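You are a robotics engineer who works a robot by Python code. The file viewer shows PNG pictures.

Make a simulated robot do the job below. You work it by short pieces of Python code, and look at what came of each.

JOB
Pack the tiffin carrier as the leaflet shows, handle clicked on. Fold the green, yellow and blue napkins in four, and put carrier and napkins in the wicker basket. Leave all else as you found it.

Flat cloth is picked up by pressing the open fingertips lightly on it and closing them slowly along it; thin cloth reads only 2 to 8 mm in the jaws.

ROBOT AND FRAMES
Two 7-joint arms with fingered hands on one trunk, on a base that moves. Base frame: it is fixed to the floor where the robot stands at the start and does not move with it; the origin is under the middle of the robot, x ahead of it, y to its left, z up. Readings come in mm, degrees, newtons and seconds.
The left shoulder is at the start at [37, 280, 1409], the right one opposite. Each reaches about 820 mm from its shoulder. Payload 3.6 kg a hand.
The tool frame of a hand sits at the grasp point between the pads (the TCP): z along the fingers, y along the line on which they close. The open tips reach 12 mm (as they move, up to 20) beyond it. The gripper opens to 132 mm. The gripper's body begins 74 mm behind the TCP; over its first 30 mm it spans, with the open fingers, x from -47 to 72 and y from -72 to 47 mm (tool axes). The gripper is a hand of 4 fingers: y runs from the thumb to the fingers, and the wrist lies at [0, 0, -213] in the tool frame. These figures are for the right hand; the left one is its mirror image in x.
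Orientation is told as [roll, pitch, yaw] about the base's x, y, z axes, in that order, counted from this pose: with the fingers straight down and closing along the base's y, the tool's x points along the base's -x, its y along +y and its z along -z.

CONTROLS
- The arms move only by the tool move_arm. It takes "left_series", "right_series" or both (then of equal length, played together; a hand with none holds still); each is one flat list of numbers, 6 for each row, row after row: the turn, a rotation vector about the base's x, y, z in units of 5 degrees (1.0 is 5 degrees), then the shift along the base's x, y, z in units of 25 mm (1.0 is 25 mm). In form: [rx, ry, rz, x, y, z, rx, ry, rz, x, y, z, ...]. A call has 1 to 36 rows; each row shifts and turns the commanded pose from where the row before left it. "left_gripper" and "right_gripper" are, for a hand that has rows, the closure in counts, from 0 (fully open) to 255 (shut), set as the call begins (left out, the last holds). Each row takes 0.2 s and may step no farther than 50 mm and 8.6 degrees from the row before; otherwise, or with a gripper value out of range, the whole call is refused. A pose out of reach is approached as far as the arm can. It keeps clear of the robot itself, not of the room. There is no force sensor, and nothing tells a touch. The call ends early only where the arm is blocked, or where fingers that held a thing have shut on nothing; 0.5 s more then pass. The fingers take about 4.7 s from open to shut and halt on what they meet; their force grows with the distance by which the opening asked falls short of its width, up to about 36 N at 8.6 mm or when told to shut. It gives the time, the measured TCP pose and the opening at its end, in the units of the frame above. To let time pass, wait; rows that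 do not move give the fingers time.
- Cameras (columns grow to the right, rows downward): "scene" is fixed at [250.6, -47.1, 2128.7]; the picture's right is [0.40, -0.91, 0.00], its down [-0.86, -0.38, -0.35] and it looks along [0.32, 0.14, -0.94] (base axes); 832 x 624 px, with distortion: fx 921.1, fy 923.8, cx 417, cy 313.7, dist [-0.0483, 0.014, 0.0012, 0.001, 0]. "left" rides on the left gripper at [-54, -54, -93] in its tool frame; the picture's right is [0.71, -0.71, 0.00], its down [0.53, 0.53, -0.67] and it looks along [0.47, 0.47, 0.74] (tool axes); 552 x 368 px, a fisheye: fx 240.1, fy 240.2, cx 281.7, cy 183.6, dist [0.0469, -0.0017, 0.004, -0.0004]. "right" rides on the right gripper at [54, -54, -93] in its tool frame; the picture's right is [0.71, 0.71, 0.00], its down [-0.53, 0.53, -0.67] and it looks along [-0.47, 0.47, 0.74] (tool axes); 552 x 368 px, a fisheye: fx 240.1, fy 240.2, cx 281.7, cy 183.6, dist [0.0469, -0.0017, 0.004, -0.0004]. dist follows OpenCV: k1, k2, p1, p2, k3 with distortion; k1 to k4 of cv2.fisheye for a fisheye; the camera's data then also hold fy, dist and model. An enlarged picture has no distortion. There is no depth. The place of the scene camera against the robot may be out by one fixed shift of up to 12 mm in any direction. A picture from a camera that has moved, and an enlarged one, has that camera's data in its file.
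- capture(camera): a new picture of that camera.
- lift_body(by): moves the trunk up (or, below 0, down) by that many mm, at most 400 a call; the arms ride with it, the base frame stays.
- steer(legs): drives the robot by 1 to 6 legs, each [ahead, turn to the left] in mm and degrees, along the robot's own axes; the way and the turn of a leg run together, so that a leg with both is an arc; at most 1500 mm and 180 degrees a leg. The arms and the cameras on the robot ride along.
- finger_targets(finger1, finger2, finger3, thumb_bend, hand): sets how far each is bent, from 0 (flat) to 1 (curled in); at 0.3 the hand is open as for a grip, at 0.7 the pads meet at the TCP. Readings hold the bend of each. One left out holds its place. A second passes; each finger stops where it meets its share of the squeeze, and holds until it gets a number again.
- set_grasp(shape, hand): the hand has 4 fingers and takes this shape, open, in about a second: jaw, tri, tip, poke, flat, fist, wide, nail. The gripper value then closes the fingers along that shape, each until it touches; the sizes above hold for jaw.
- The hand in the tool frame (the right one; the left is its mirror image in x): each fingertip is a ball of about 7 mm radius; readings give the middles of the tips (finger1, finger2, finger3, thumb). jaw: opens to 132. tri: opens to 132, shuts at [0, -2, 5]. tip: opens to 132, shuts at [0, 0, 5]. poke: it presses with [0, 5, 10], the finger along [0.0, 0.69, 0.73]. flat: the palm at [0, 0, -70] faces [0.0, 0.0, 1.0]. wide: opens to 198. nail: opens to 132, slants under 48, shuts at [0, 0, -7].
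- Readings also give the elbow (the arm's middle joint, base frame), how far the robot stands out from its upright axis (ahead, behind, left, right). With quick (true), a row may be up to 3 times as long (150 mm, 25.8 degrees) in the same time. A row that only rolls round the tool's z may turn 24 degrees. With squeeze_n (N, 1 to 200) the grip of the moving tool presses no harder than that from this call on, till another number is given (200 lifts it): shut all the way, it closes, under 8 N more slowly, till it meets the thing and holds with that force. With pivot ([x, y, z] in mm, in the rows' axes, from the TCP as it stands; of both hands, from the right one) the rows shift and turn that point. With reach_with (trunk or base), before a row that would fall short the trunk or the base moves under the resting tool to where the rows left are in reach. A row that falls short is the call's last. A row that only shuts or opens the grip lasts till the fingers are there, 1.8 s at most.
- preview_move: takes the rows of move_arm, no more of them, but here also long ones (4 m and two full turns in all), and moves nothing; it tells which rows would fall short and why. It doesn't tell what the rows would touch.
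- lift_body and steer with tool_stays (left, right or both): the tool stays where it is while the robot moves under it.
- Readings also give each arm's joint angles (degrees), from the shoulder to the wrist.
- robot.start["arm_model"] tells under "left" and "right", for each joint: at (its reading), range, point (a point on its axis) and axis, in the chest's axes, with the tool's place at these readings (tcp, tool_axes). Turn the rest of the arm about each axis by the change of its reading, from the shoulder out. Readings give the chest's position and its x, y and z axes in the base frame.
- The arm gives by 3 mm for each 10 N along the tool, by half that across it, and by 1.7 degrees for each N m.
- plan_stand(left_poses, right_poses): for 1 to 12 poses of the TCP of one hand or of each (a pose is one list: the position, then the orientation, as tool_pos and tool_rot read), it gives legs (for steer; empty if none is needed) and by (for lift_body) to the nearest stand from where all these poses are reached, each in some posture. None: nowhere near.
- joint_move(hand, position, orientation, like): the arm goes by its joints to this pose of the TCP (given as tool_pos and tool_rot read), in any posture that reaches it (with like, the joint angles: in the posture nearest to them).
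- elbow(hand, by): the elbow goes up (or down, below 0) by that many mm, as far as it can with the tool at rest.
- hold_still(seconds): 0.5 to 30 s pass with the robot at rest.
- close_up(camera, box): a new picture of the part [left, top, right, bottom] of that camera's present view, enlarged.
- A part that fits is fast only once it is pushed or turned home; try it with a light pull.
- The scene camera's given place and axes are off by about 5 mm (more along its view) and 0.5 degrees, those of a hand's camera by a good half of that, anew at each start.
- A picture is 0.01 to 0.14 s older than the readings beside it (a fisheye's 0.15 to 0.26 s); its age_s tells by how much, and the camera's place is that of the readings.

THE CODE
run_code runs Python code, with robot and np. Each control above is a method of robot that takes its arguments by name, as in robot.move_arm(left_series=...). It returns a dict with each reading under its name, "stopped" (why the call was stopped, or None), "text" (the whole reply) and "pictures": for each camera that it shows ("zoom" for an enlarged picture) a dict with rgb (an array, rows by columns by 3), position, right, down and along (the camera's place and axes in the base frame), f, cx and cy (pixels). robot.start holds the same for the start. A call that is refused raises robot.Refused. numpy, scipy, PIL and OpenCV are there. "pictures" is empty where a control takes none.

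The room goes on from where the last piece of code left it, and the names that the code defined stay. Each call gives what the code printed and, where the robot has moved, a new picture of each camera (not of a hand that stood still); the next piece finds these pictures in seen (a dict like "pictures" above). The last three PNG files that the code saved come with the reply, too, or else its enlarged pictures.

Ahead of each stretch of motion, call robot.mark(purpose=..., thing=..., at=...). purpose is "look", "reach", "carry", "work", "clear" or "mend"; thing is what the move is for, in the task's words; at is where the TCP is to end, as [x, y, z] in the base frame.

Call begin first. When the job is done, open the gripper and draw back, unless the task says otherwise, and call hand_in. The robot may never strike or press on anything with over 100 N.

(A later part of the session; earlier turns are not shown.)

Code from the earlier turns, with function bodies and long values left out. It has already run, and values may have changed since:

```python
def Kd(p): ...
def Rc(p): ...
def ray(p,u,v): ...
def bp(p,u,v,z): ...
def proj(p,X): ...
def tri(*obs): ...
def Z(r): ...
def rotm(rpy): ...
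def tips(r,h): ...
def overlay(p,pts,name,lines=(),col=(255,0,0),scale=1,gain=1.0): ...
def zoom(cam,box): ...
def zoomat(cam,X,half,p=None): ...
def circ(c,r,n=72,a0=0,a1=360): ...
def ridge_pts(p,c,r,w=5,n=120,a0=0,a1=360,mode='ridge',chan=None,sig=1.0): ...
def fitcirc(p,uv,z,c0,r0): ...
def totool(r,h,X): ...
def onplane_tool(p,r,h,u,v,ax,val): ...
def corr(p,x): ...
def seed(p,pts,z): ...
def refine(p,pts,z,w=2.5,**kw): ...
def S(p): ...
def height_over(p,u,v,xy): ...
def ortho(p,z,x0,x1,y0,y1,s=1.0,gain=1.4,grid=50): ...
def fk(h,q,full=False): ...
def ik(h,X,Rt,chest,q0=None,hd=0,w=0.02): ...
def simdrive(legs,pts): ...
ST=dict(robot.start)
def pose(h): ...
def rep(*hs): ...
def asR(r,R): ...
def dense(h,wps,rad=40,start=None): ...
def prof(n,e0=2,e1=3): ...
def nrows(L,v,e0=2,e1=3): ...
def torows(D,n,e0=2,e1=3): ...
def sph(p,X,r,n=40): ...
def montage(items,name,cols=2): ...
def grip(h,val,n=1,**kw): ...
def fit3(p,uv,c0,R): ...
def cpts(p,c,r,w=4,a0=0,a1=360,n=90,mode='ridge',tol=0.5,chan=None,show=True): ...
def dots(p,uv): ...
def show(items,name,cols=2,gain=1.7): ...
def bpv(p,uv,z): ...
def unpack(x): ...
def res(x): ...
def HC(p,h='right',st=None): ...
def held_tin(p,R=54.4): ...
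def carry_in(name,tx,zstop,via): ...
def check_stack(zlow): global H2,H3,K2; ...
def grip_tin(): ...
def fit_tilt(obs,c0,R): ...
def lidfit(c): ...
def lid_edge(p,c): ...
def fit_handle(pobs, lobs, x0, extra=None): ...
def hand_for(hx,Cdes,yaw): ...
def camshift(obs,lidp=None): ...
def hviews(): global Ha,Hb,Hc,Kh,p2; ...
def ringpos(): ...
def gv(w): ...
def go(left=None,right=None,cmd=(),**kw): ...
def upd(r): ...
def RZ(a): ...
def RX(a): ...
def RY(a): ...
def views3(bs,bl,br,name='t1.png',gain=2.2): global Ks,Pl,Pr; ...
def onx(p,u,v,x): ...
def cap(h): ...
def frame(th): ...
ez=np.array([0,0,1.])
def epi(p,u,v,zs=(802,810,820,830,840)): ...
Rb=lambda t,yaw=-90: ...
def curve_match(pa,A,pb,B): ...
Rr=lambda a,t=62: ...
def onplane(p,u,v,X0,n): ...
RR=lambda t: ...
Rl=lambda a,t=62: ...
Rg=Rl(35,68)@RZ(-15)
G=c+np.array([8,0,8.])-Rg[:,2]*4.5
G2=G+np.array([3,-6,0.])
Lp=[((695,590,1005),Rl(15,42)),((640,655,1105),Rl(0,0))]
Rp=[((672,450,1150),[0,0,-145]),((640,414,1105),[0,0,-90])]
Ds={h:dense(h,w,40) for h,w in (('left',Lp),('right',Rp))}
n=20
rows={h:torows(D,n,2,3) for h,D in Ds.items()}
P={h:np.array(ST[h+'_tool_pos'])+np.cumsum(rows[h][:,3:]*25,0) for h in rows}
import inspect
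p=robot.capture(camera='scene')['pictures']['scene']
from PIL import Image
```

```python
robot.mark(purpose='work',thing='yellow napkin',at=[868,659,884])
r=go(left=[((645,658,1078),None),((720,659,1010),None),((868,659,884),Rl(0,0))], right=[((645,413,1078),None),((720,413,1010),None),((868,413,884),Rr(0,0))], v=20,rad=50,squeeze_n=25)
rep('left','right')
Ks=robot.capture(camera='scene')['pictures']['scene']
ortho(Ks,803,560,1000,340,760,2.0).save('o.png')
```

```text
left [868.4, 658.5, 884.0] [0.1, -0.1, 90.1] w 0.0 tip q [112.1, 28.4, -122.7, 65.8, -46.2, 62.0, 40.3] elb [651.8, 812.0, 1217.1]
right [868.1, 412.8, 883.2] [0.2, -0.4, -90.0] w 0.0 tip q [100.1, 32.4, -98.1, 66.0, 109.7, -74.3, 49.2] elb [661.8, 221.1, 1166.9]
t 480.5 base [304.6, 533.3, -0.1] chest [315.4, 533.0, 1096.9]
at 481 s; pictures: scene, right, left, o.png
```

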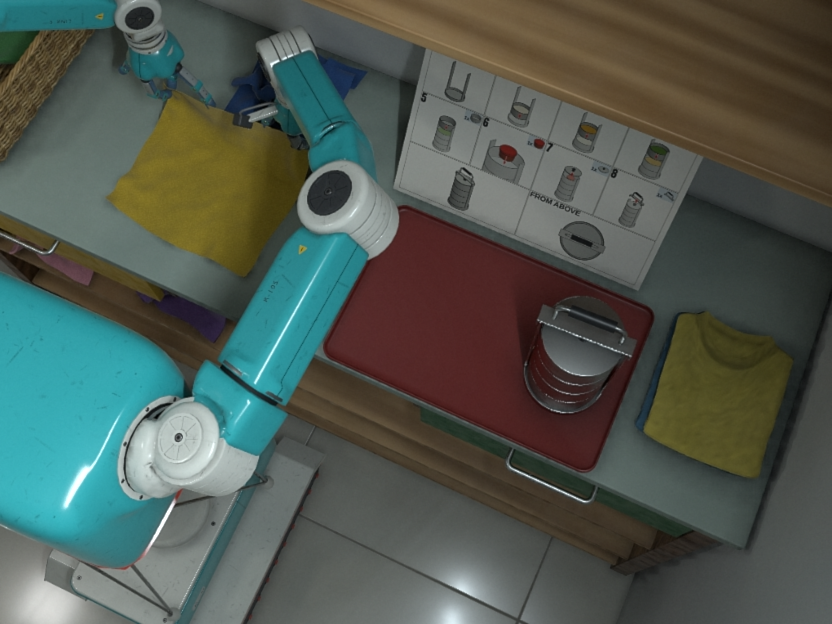

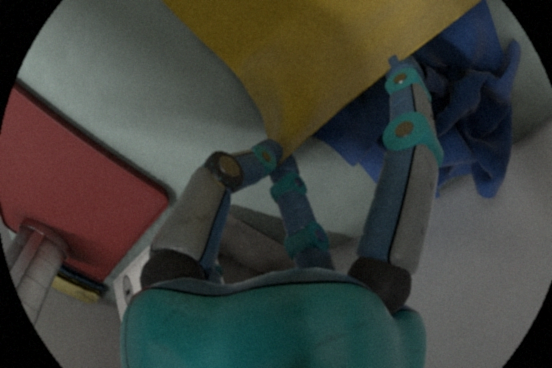

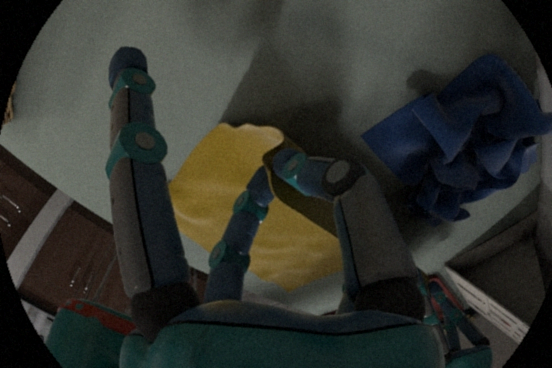

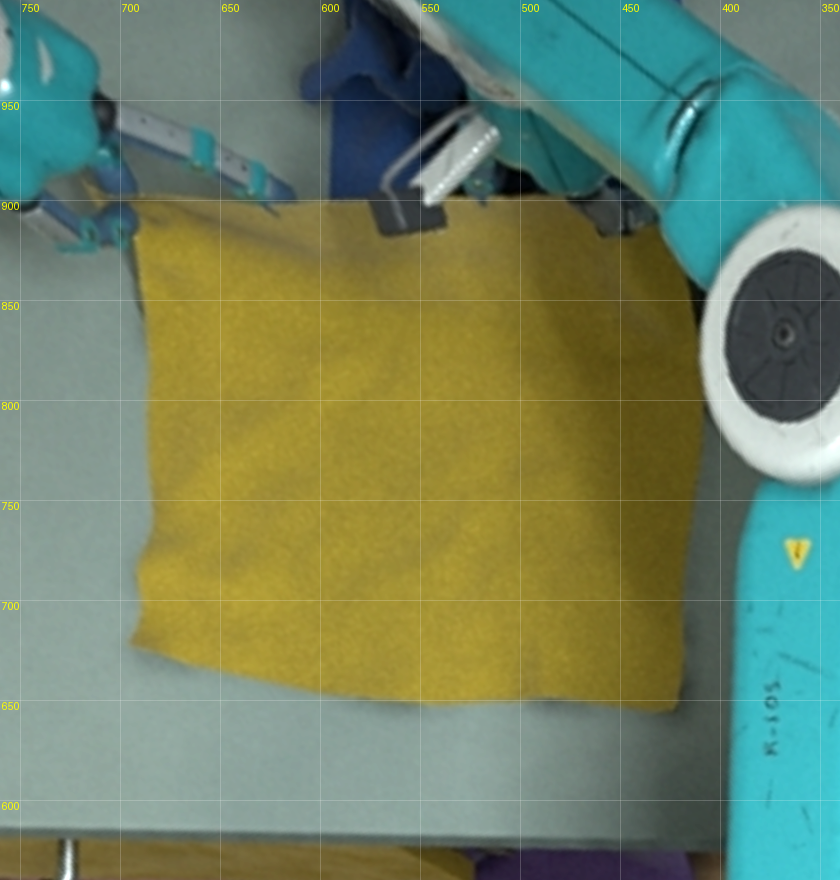

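```python
z=zoom('scene',[90,70,330,290])
Image.fromarray(np.clip(z['rgb'].astype(float)*1.5,0,255).astype('uint8')).save('z.png')
Pl=cap('left');Pr=cap('right')
Image.fromarray(np.clip(Pl['rgb'].astype(float)*2.2,0,255).astype('uint8')).resize((1104,736),Image.LANCZOS).save('l.png')
Image.fromarray(np.clip(Pr['rgb'].astype(float)*2.2,0,255).astype('uint8')).resize((1104,736),Image.LANCZOS).save('r.png')
```

```text
at 483 s; pictures: z.png, l.png, r.png
```

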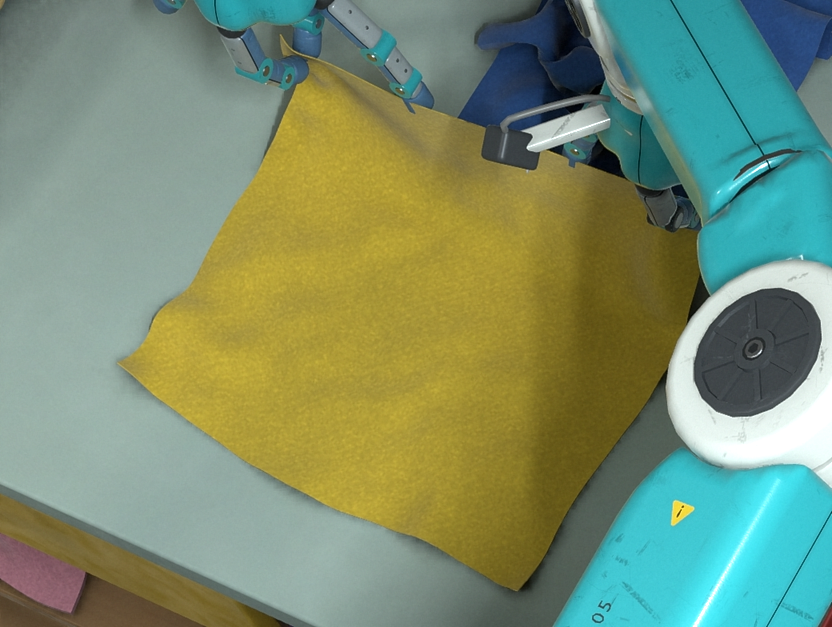

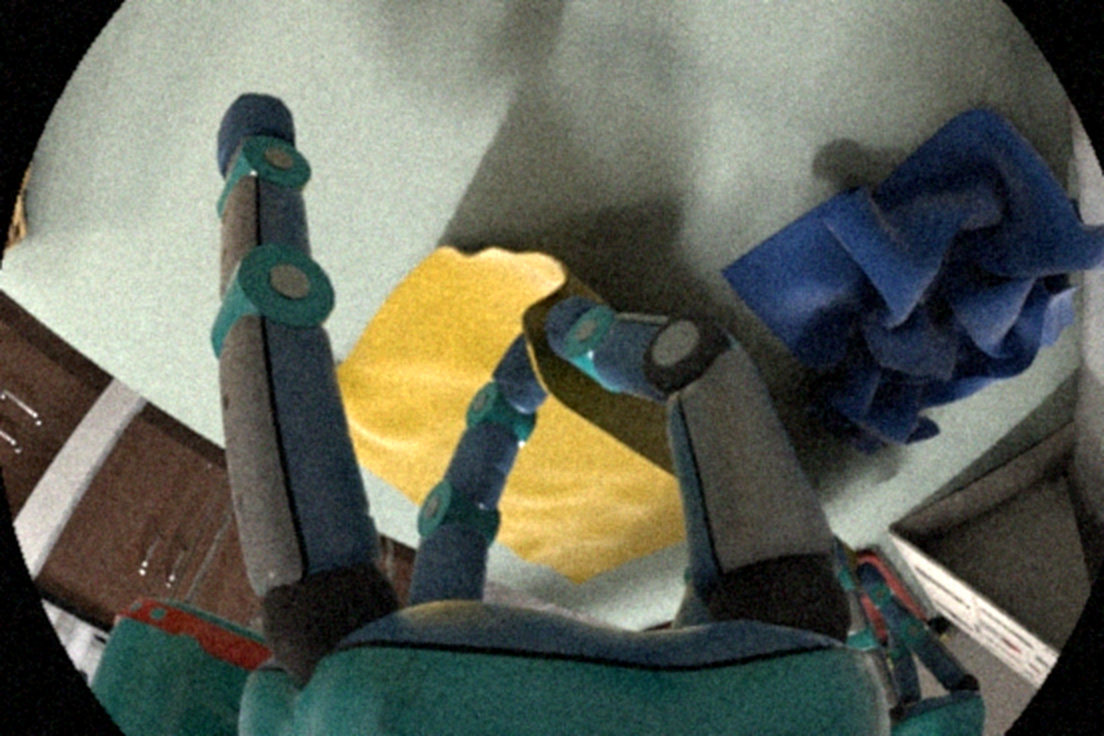

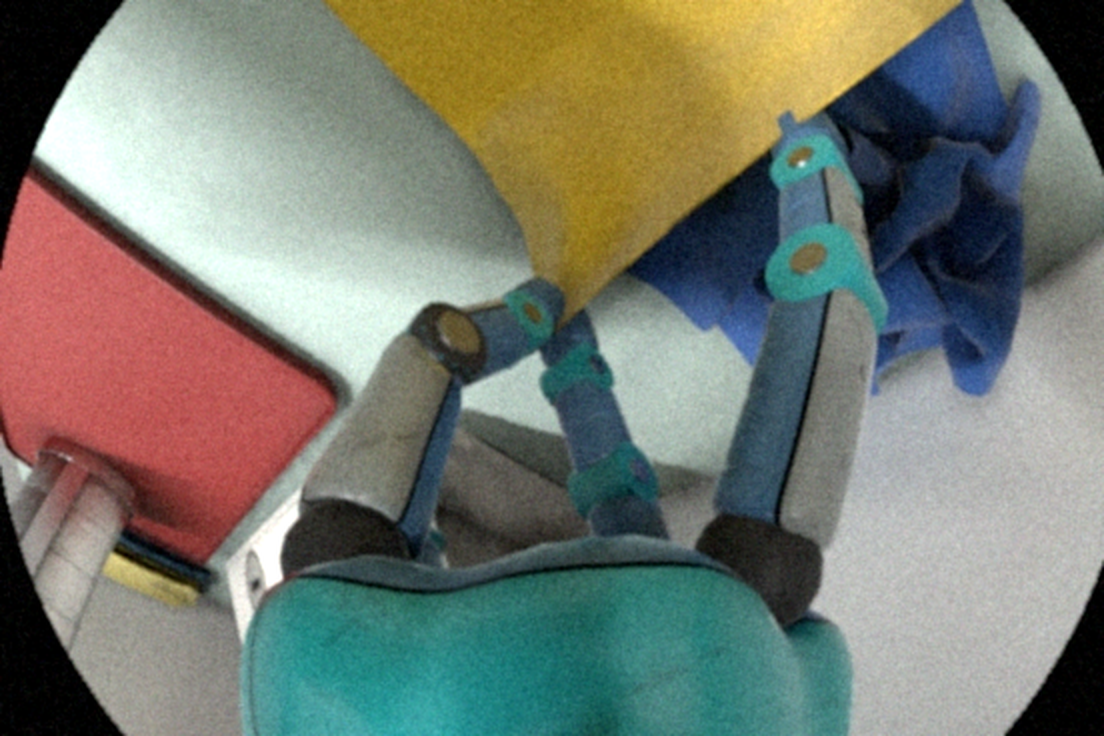

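```python
robot.mark(purpose='work',thing='yellow napkin',at=[908,659,884])
r=go(left=[((908,659,884),None)], right=[((900,413,884),None)], v=14,squeeze_n=25)
rep('left','right')
Ks=robot.capture(camera='scene')['pictures']['scene']
z=zoom('scene',[90,60,340,290])
ortho(z,803,560,1000,340,760,2.0).save('o.png')
```

```text
left [907.4, 659.3, 883.4] [0.1, -0.1, 90.1] w 0.0 tip q [106.8, 22.5, -120.5, 47.6, -45.0, 69.6, 32.5] elb [661.0, 789.0, 1179.9]
right [899.5, 413.7, 884.7] [0.2, -0.3, -90.0] w 0.0 tip q [98.6, 26.6, -96.5, 51.7, 110.4, -77.7, 41.3] elb [666.1, 249.1, 1150.8]
t 484.9 base [304.6, 533.3, -0.1] chest [315.2, 533.1, 1096.9]
at 485 s; pictures: scene, right, left, o.png
```

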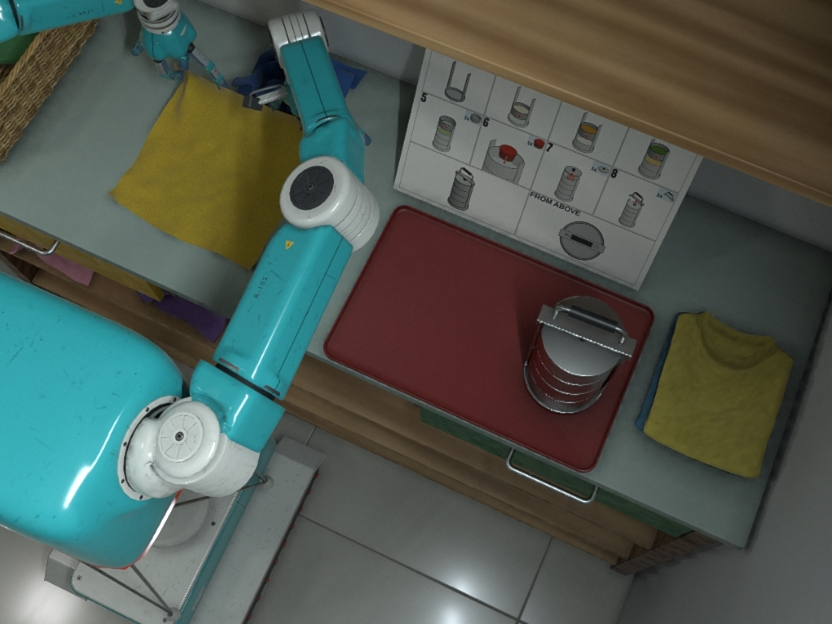

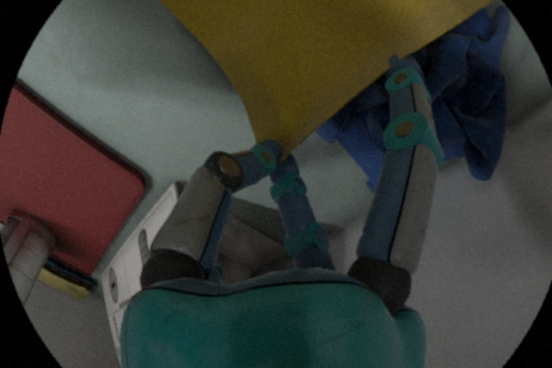

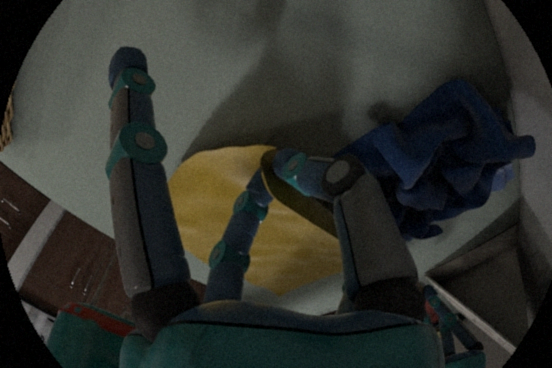

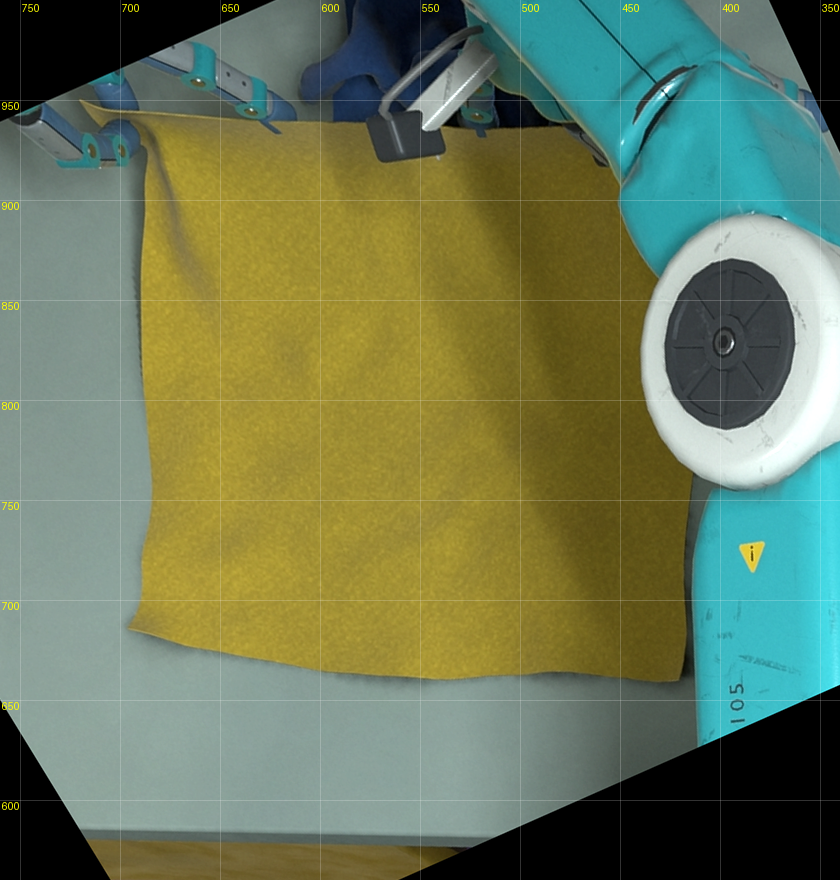

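```python
CL=np.array([685.,690,803]);CR=np.array([662.,419,803]);th=-3.5
u,v=frame(th)
def PL(s,t,h): return CL+s*u-t*v+h*ez
def PR(s,t,h): return CR+s*u+t*v+h*ez
RLt=lambda a:RZ(th)@RY(-a)@rotm([0,0,90]); RRt=lambda a:RZ(th)@RY(-a)@rotm([0,0,-90])
L=[(PL(190,17,106),RLt(3)),(PL(137,15,117),RLt(9)),(PL(82,14,98),RLt(15)),(PL(46,14,66),RLt(19)),(PL(30,14,44),RLt(20))]
Rr_=[(PR(196,9,106),RRt(3)),(PR(137,12,117),RRt(9)),(PR(82,14,98),RRt(15)),(PR(46,14,66),RRt(19)),(PR(30,14,44),RRt(20))]
for a,b in zip(L,Rr_): print(a[0].round(),b[0].round(),np.linalg.norm(a[0]-b[0]).round())
robot.mark(purpose='work',thing='yellow napkin',at=L[-1][0].round().tolist())
r=go(left=L,right=Rr_,v=16,rad=30,squeeze_n=25)
rep('left','right')
Ks=robot.capture(camera='scene')['pictures']['scene']
z=zoom('scene',[70,80,330,300])
ortho(z,803,560,1000,340,760,2.0).save('o.png')
Pl=cap('left');Pr=cap('right')
Image.fromarray(np.clip(Pl['rgb'].astype(float)*2.0,0,255).astype('uint8')).resize((1104,736),Image.LANCZOS).save('l.png')
Image.fromarray(np.clip(Pr['rgb'].astype(float)*2.0,0,255).astype('uint8')).resize((1104,736),Image.LANCZOS).save('r.png')
```

```text
[874. 661. 909.] [858. 416. 909.] 246.0
[821. 667. 920.] [799. 423. 920.] 245.0
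[766. 671. 901.] [745. 428. 901.] 244.0
[730. 673. 869.] [709. 430. 869.] 244.0
[714. 674. 847.] [693. 431. 847.] 244.0
left [714.3, 674.6, 847.3] [-19.8, -0.1, 86.5] w 0.0 tip q [120.5, 40.3, -126.7, 125.9, -112.6, 42.9, 112.9] elb [623.9, 863.1, 1272.1]
right [693.2, 431.1, 847.3] [19.6, -0.2, -93.6] w 0.0 tip q [109.8, 37.9, -109.9, 125.1, 70.0, -61.1, 118.8] elb [645.9, 205.1, 1222.0]
t 488.9 base [304.6, 533.3, -0.1] chest [314.9, 533.3, 1097.4]
at 490 s; pictures: scene, right, left, o.png, l.png, r.png
```

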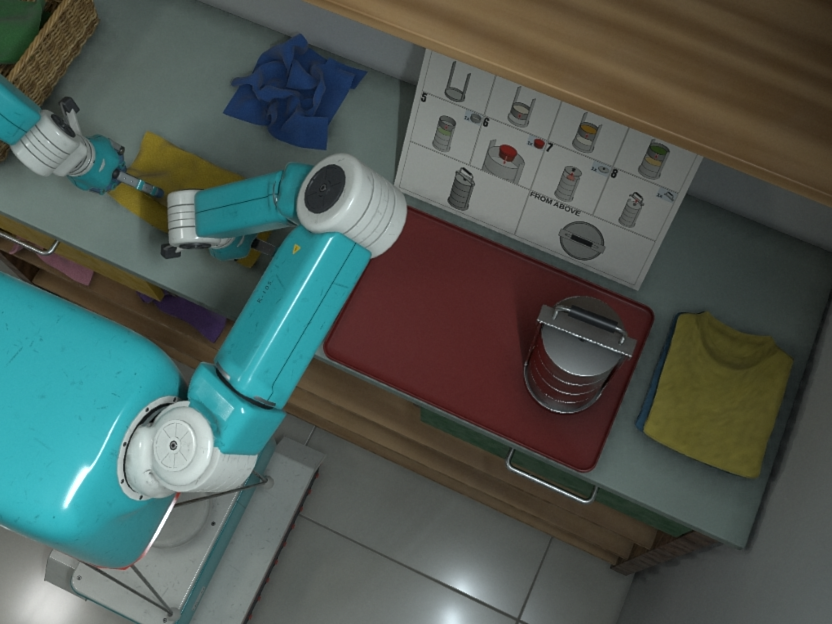

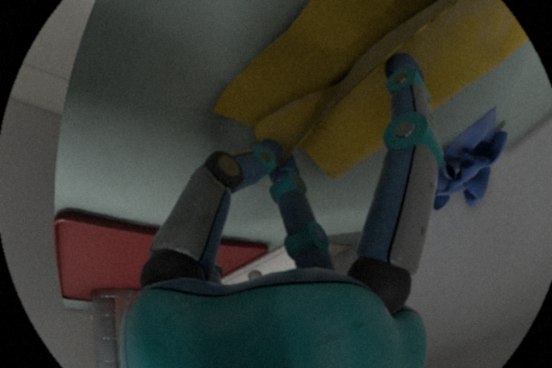

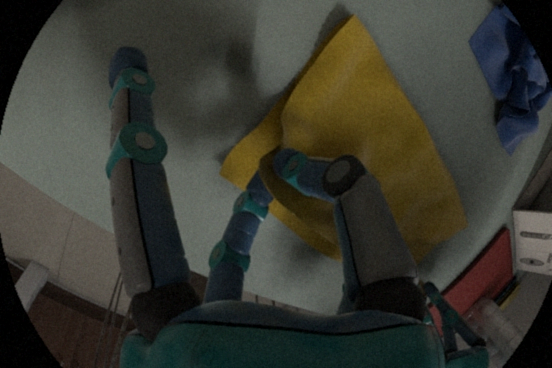

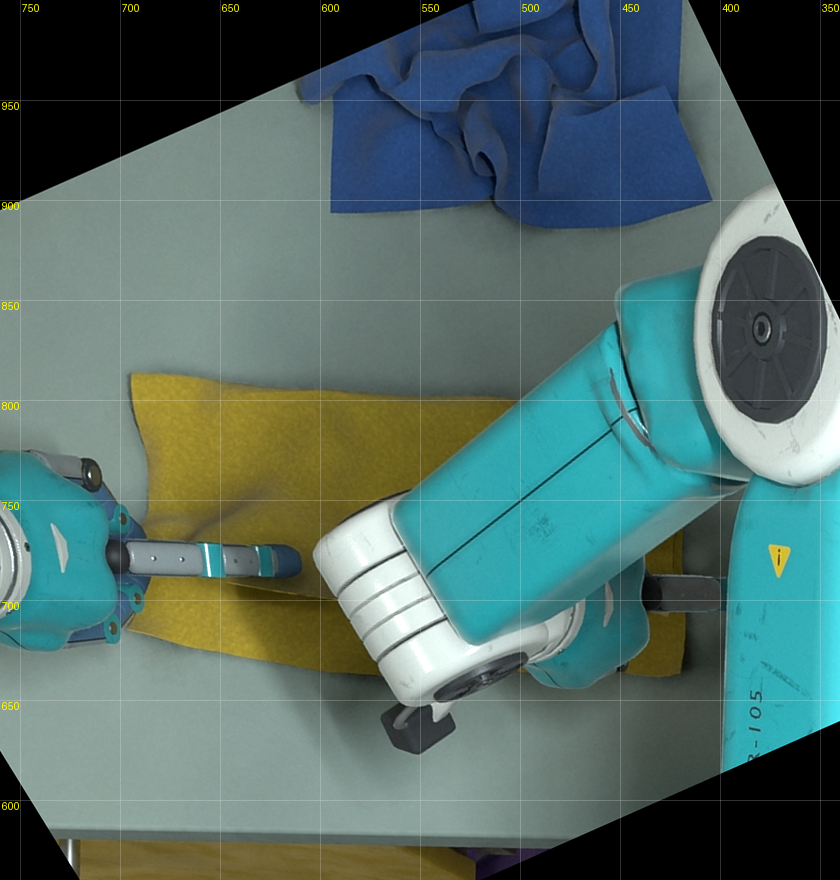

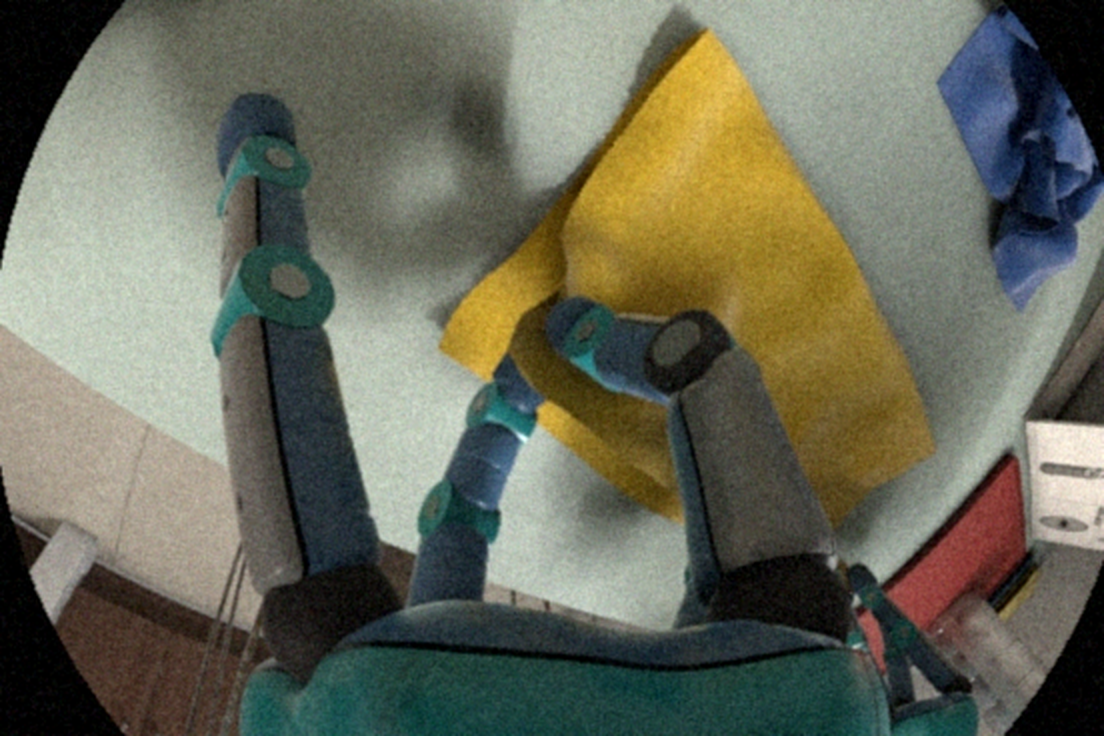

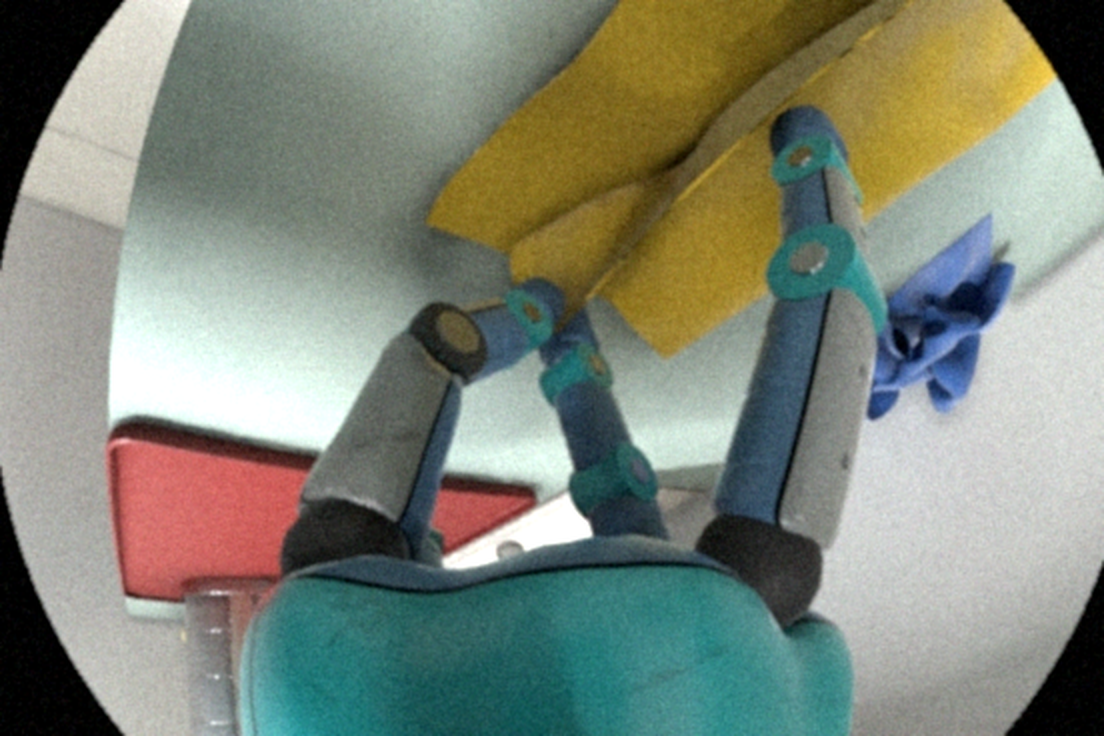

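```python
for zz in (803,808):
    print(zz,'CL',bp(Pl,440/2,349/2,zz),'foldL',bp(Pl,708/2,29/2,zz+5),'foldR by L',bp(Pl,934/2,455/2,zz+5))
    print(zz,'CR',bp(Pr,427/2,225/2,zz),'foldR',bp(Pr,666/2,359/2,zz+5))
def opx(px,py,x0=560,x1=1000,y0=340,y1=760,s=2.0,zo=803,cam=None):
    return np.array([x1-py/s,y1-px/s,zo])
def sray(X,p): # pixel of X in p
    return proj(p,np.array(X,float))
a=opx(127,629); b=opx(682,676); c=opx(131,373)
print(a,b,c)
print(tri((z,*np.ravel(proj(z,a))),(Pl,440/2,349/2)))
print(tri((z,*np.ravel(proj(z,b))),(Pr,427/2,225/2)))
print(tri((z,*np.ravel(proj(z,c))),(Pl,708/2,29/2)))
```

```text
803 CL [680.3 688.4 803. ] foldL [818.3 687.3 808. ] foldR by L [791.3 381.4 808. ]
803 CR [662.3 417.8 803. ] foldR [788.8 411.1 808. ]
808 CL [682.2 689.7 808. ] foldL [815.5 688.6 813. ] foldR by L [789.5 393.2 813. ]
808 CR [660.2 421.  808. ] foldR [780.7 414.8 813. ]
[685.5 696.5 803. ] [662. 419. 803.] [813.5 694.5 803. ]
(array([683.1, 691.1, 811.8]), [0.7, 0.7])
(array([661.7, 418.6, 804.3]), [0.1, 0.1])
(array([811.5, 689.1, 814.7]), [2.7, 2.7])
at 490 s; pictures: none, as the robot has not moved
```

```python
CL=np.array([681.,689,803]);CR=np.array([662.,418,803]);th=-3.5
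robot.mark(purpose='work',thing='yellow napkin',at=PL(18,13,21).round().tolist())
r=go(left=[(PL(20,13,32),None),(PL(17,13,21),None)],right=[(PR(18,13,32),None),(PR(14,13,21),None)],v=10,squeeze_n=25)
rep('left','right')
Pl=cap('left');Pr=cap('right')
Image.fromarray(np.clip(Pl['rgb'].astype(float)*2.0,0,255).astype('uint8')).resize((1104,736),Image.LANCZOS).save('l.png')
Image.fromarray(np.clip(Pr['rgb'].astype(float)*2.0,0,255).astype('uint8')).resize((1104,736),Image.LANCZOS).save('r.png')
print(gv(28),gv(44))
```

```text
left [697.2, 674.7, 824.8] [-19.8, -0.1, 86.5] w 0.0 tip q [117.1, 38.3, -126.8, 128.1, -119.9, 45.1, 120.2] elb [634.1, 857.9, 1254.0]
right [676.3, 429.4, 824.0] [19.6, -0.2, -93.5] w 0.0 tip q [106.8, 35.7, -111.2, 127.0, 64.6, -62.2, 124.3] elb [652.9, 210.9, 1204.1]
t 491.1 base [304.6, 533.3, -0.1] chest [314.9, 533.1, 1098.0]
201 170
at 491 s; pictures: scene, right, left, l.png, r.png
```

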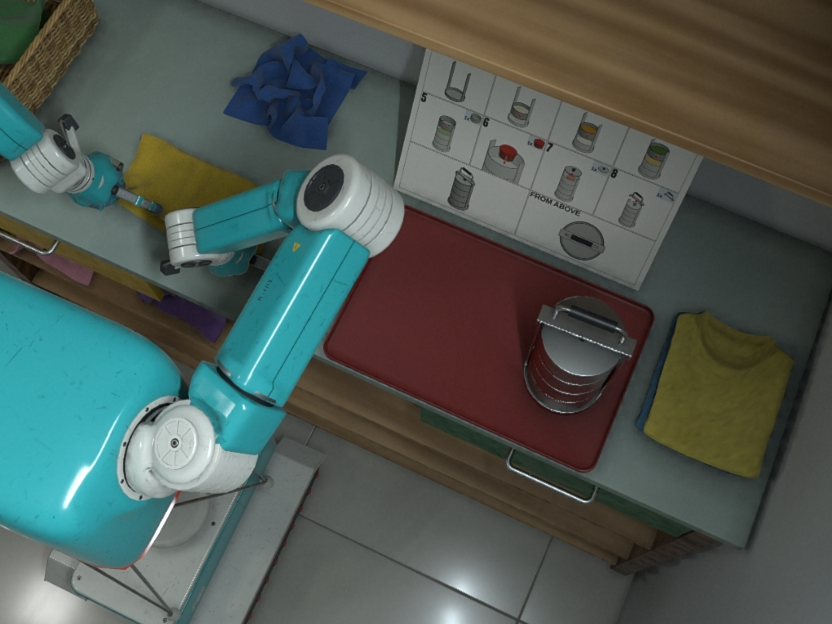

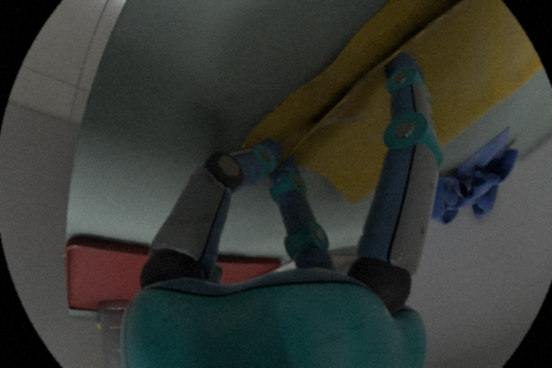

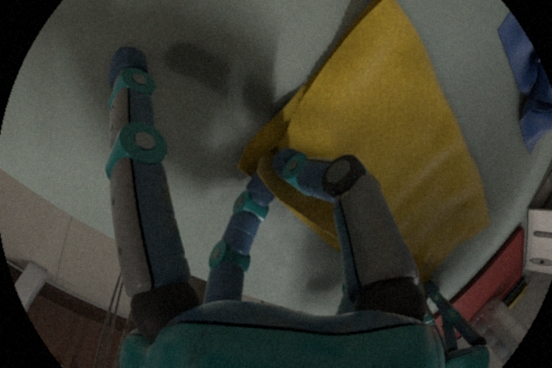

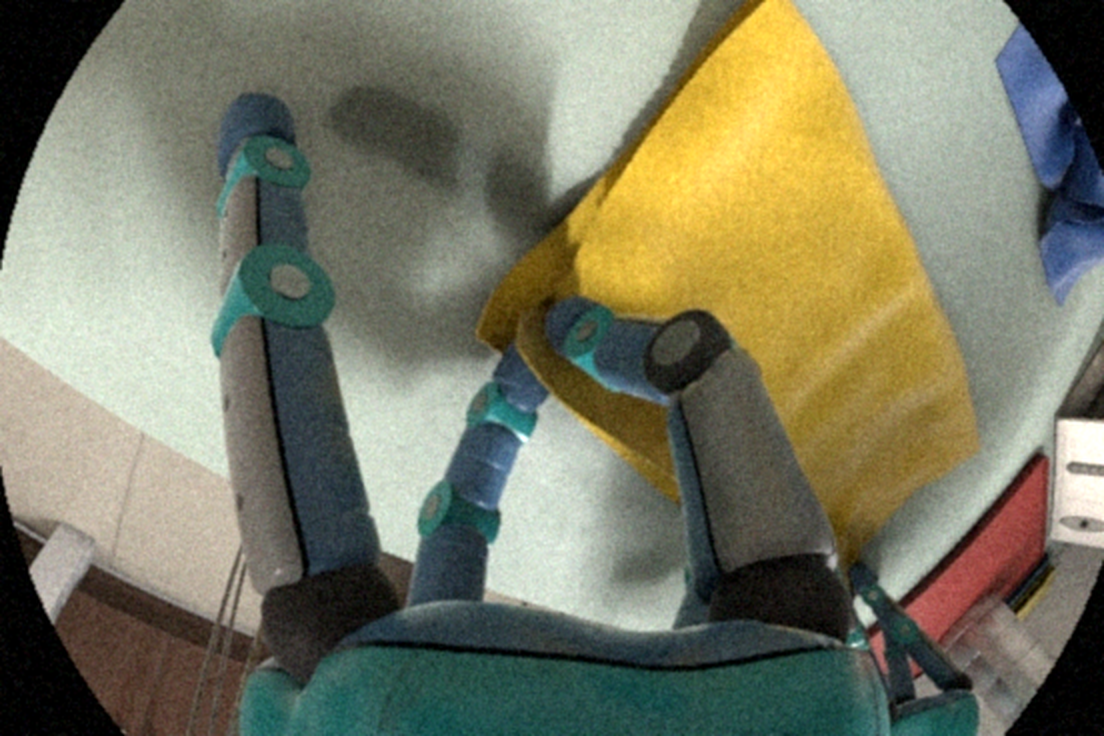

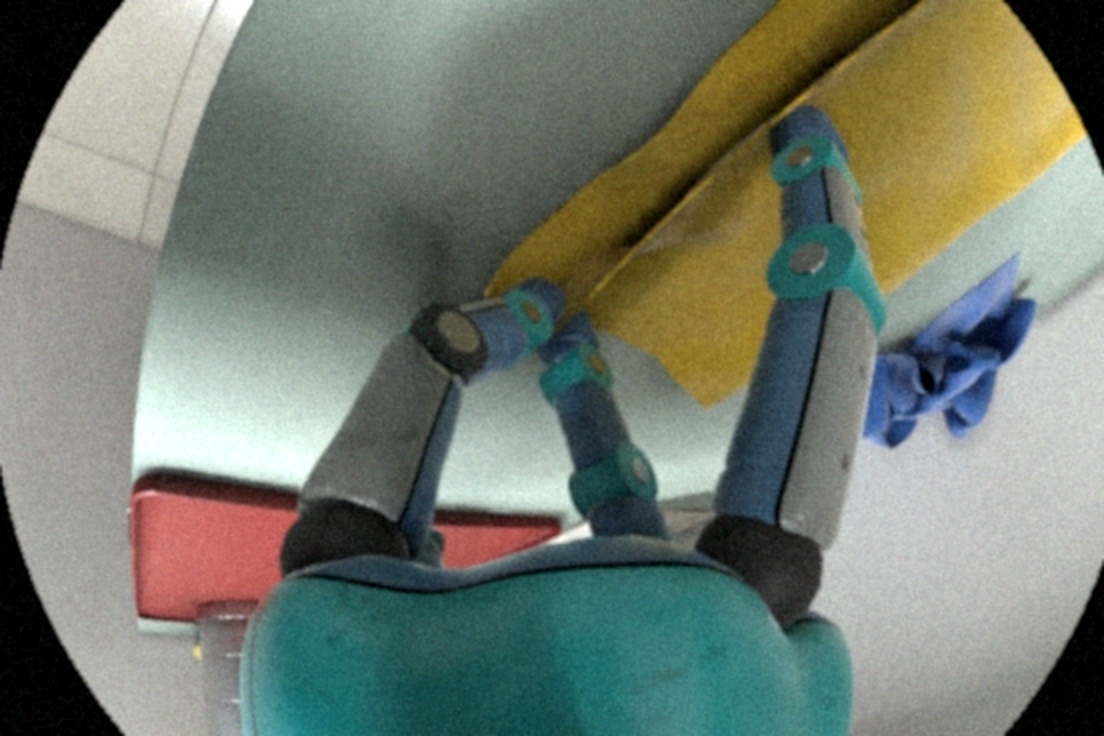

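```python
robot.mark(purpose='clear',thing='yellow napkin',at=PL(-6,13,80).round().tolist())
r=robot.move_arm(left_series=[0]*6,right_series=[0]*6,left_gripper=201,right_gripper=201);upd(r)
rep('left','right')
r=go(left=[(PL(-5,13,24),None),(PL(-10,10,45),None),(PL(5,-5,85),RLt(10)),(np.array([735,730,925.]),rotm([0,0,50]))],
     right=[(PR(-8,13,24),None),(PR(-13,10,45),None),(PR(0,-5,85),RRt(10)),(np.array([715,385,925.]),rotm([0,0,-50]))],v=16,rad=20)
rep('left','right')
Ks=robot.capture(camera='scene')['pictures']['scene']
z=zoom('scene',[70,80,330,300])
ortho(z,803,560,1000,340,760,2.0).save('o.png')
Pl=cap('left');Pr=cap('right')
Image.fromarray(np.clip(Pl['rgb'].astype(float)*2.0,0,255).astype('uint8')).resize((1104,736),Image.LANCZOS).save('l.png')
Image.fromarray(np.clip(Pr['rgb'].astype(float)*2.0,0,255).astype('uint8')).resize((1104,736),Image.LANCZOS).save('r.png')
```

```text
left [698.1, 674.6, 824.2] [-19.8, -0.1, 86.5] w 29.3 tip q [117.0, 38.3, -126.8, 127.9, -119.9, 45.0, 120.1] elb [634.1, 857.9, 1254.0]
right [676.9, 430.6, 823.7] [19.7, -0.2, -93.5] w 28.8 tip q [106.8, 35.5, -111.1, 126.8, 64.6, -62.3, 124.3] elb [653.1, 212.0, 1202.9]
t 492.6 base [304.6, 533.3, -0.1] chest [314.9, 533.0, 1098.0]
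left [734.8, 730.6, 925.0] [-0.5, 0.0, 50.2] w 29.3 tip q [118.8, 57.0, -116.1, 111.2, -66.4, 59.3, 22.8] elb [590.9, 944.9, 1275.1]
right [715.5, 385.3, 925.8] [0.0, 0.4, -50.0] w 28.6 tip q [109.2, 53.3, -99.6, 112.4, 107.2, -68.4, 34.4] elb [616.0, 130.1, 1238.0]
t 497.6 base [304.6, 533.3, -0.1] chest [315.0, 533.1, 1098.2]
at 498 s; pictures: scene, right, left, o.png, l.png, r.png
```

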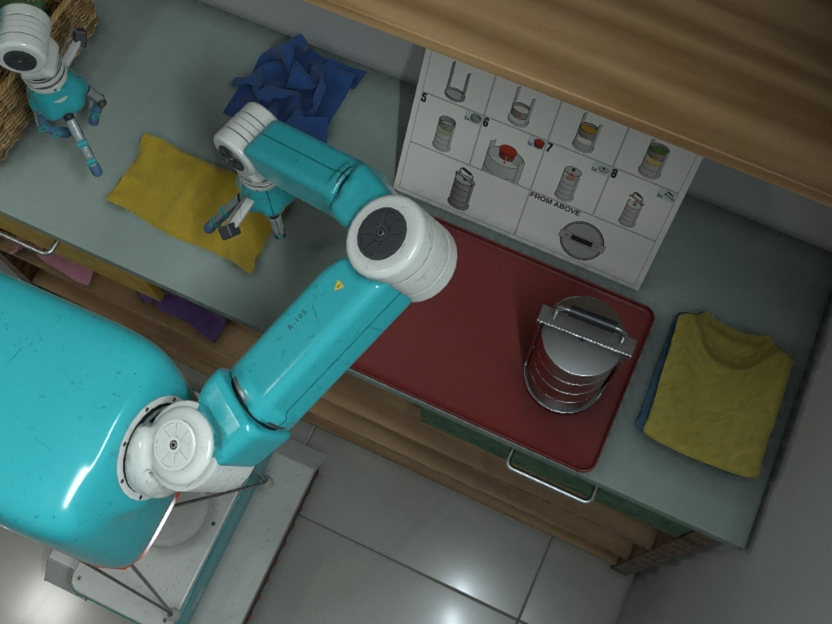

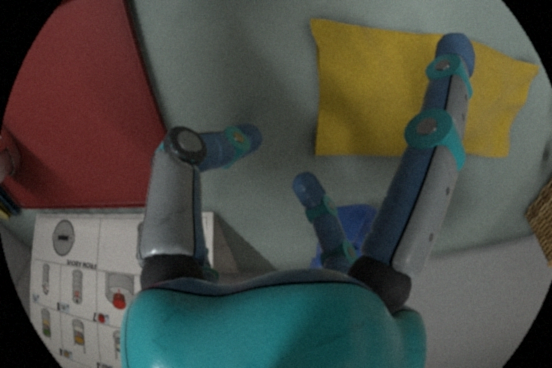

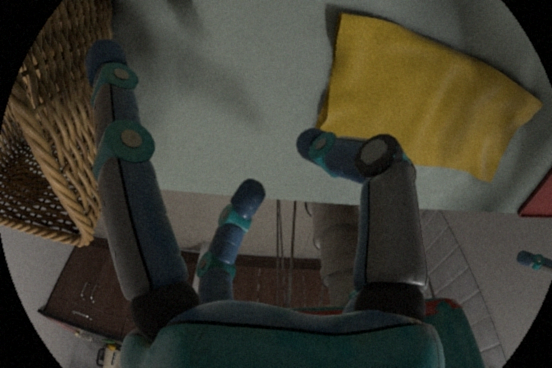

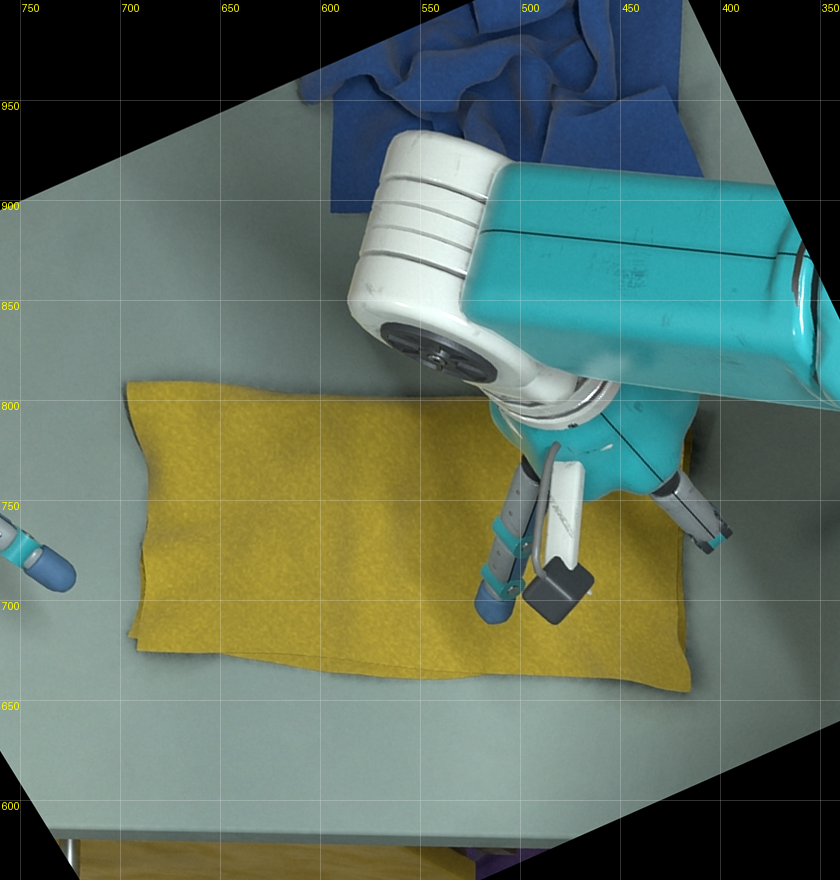

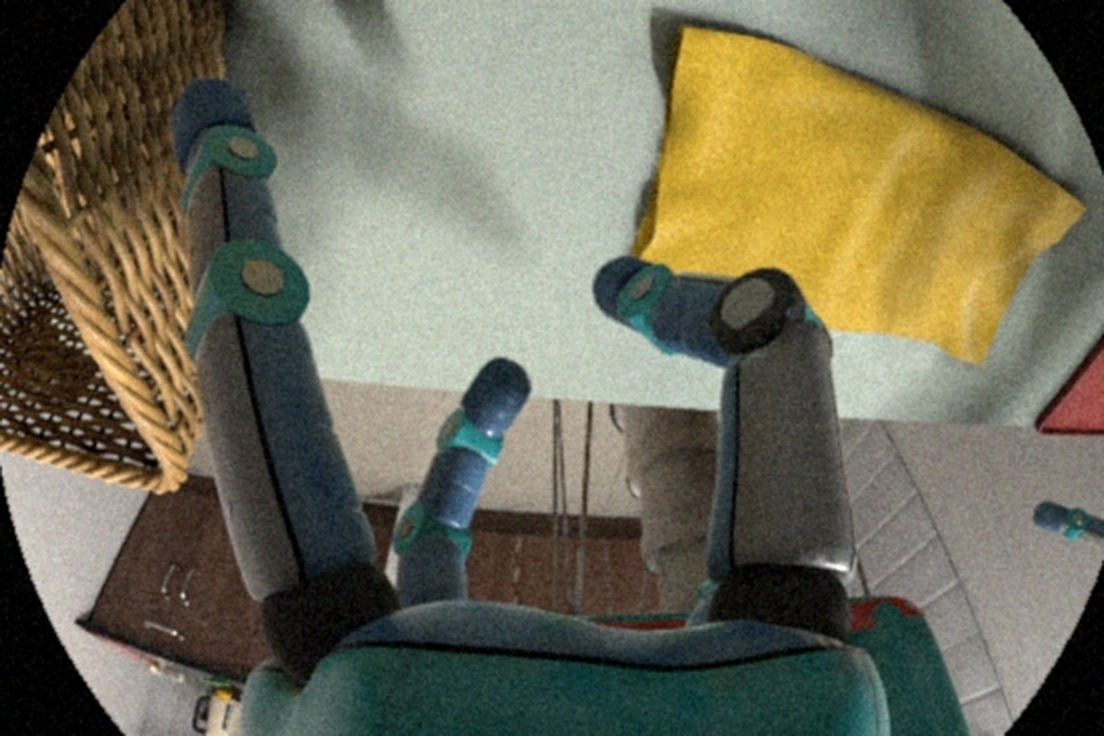

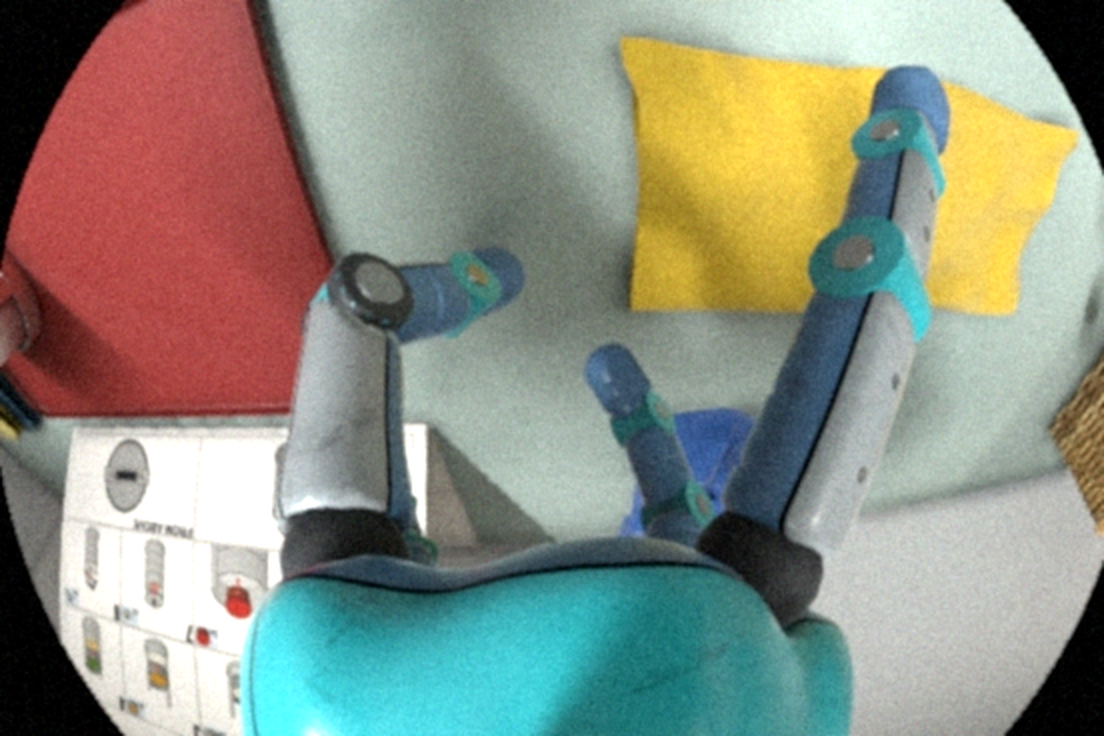

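```python
a=ortho(Pr,804,620,850,380,720,3.0,gain=2.0);a.save('o.png')
a=ortho(Pl,804,620,850,380,720,3.0,gain=2.0);a.save('o2.png')
zz=zoom('right',[290,5,400,170]);Image.fromarray(np.clip(zz['rgb'].astype(float)*2.0,0,255).astype('uint8')).save('z.png')
print(tips(ST,'right'))
```

```text
[[653.6 459.4 936.9]
 [731.8 398.8 920.1]
 [773.4 316.3 929.3]
 [699.3 372.1 920.7]]
at 498 s; pictures: o.png, o2.png, z.png
```

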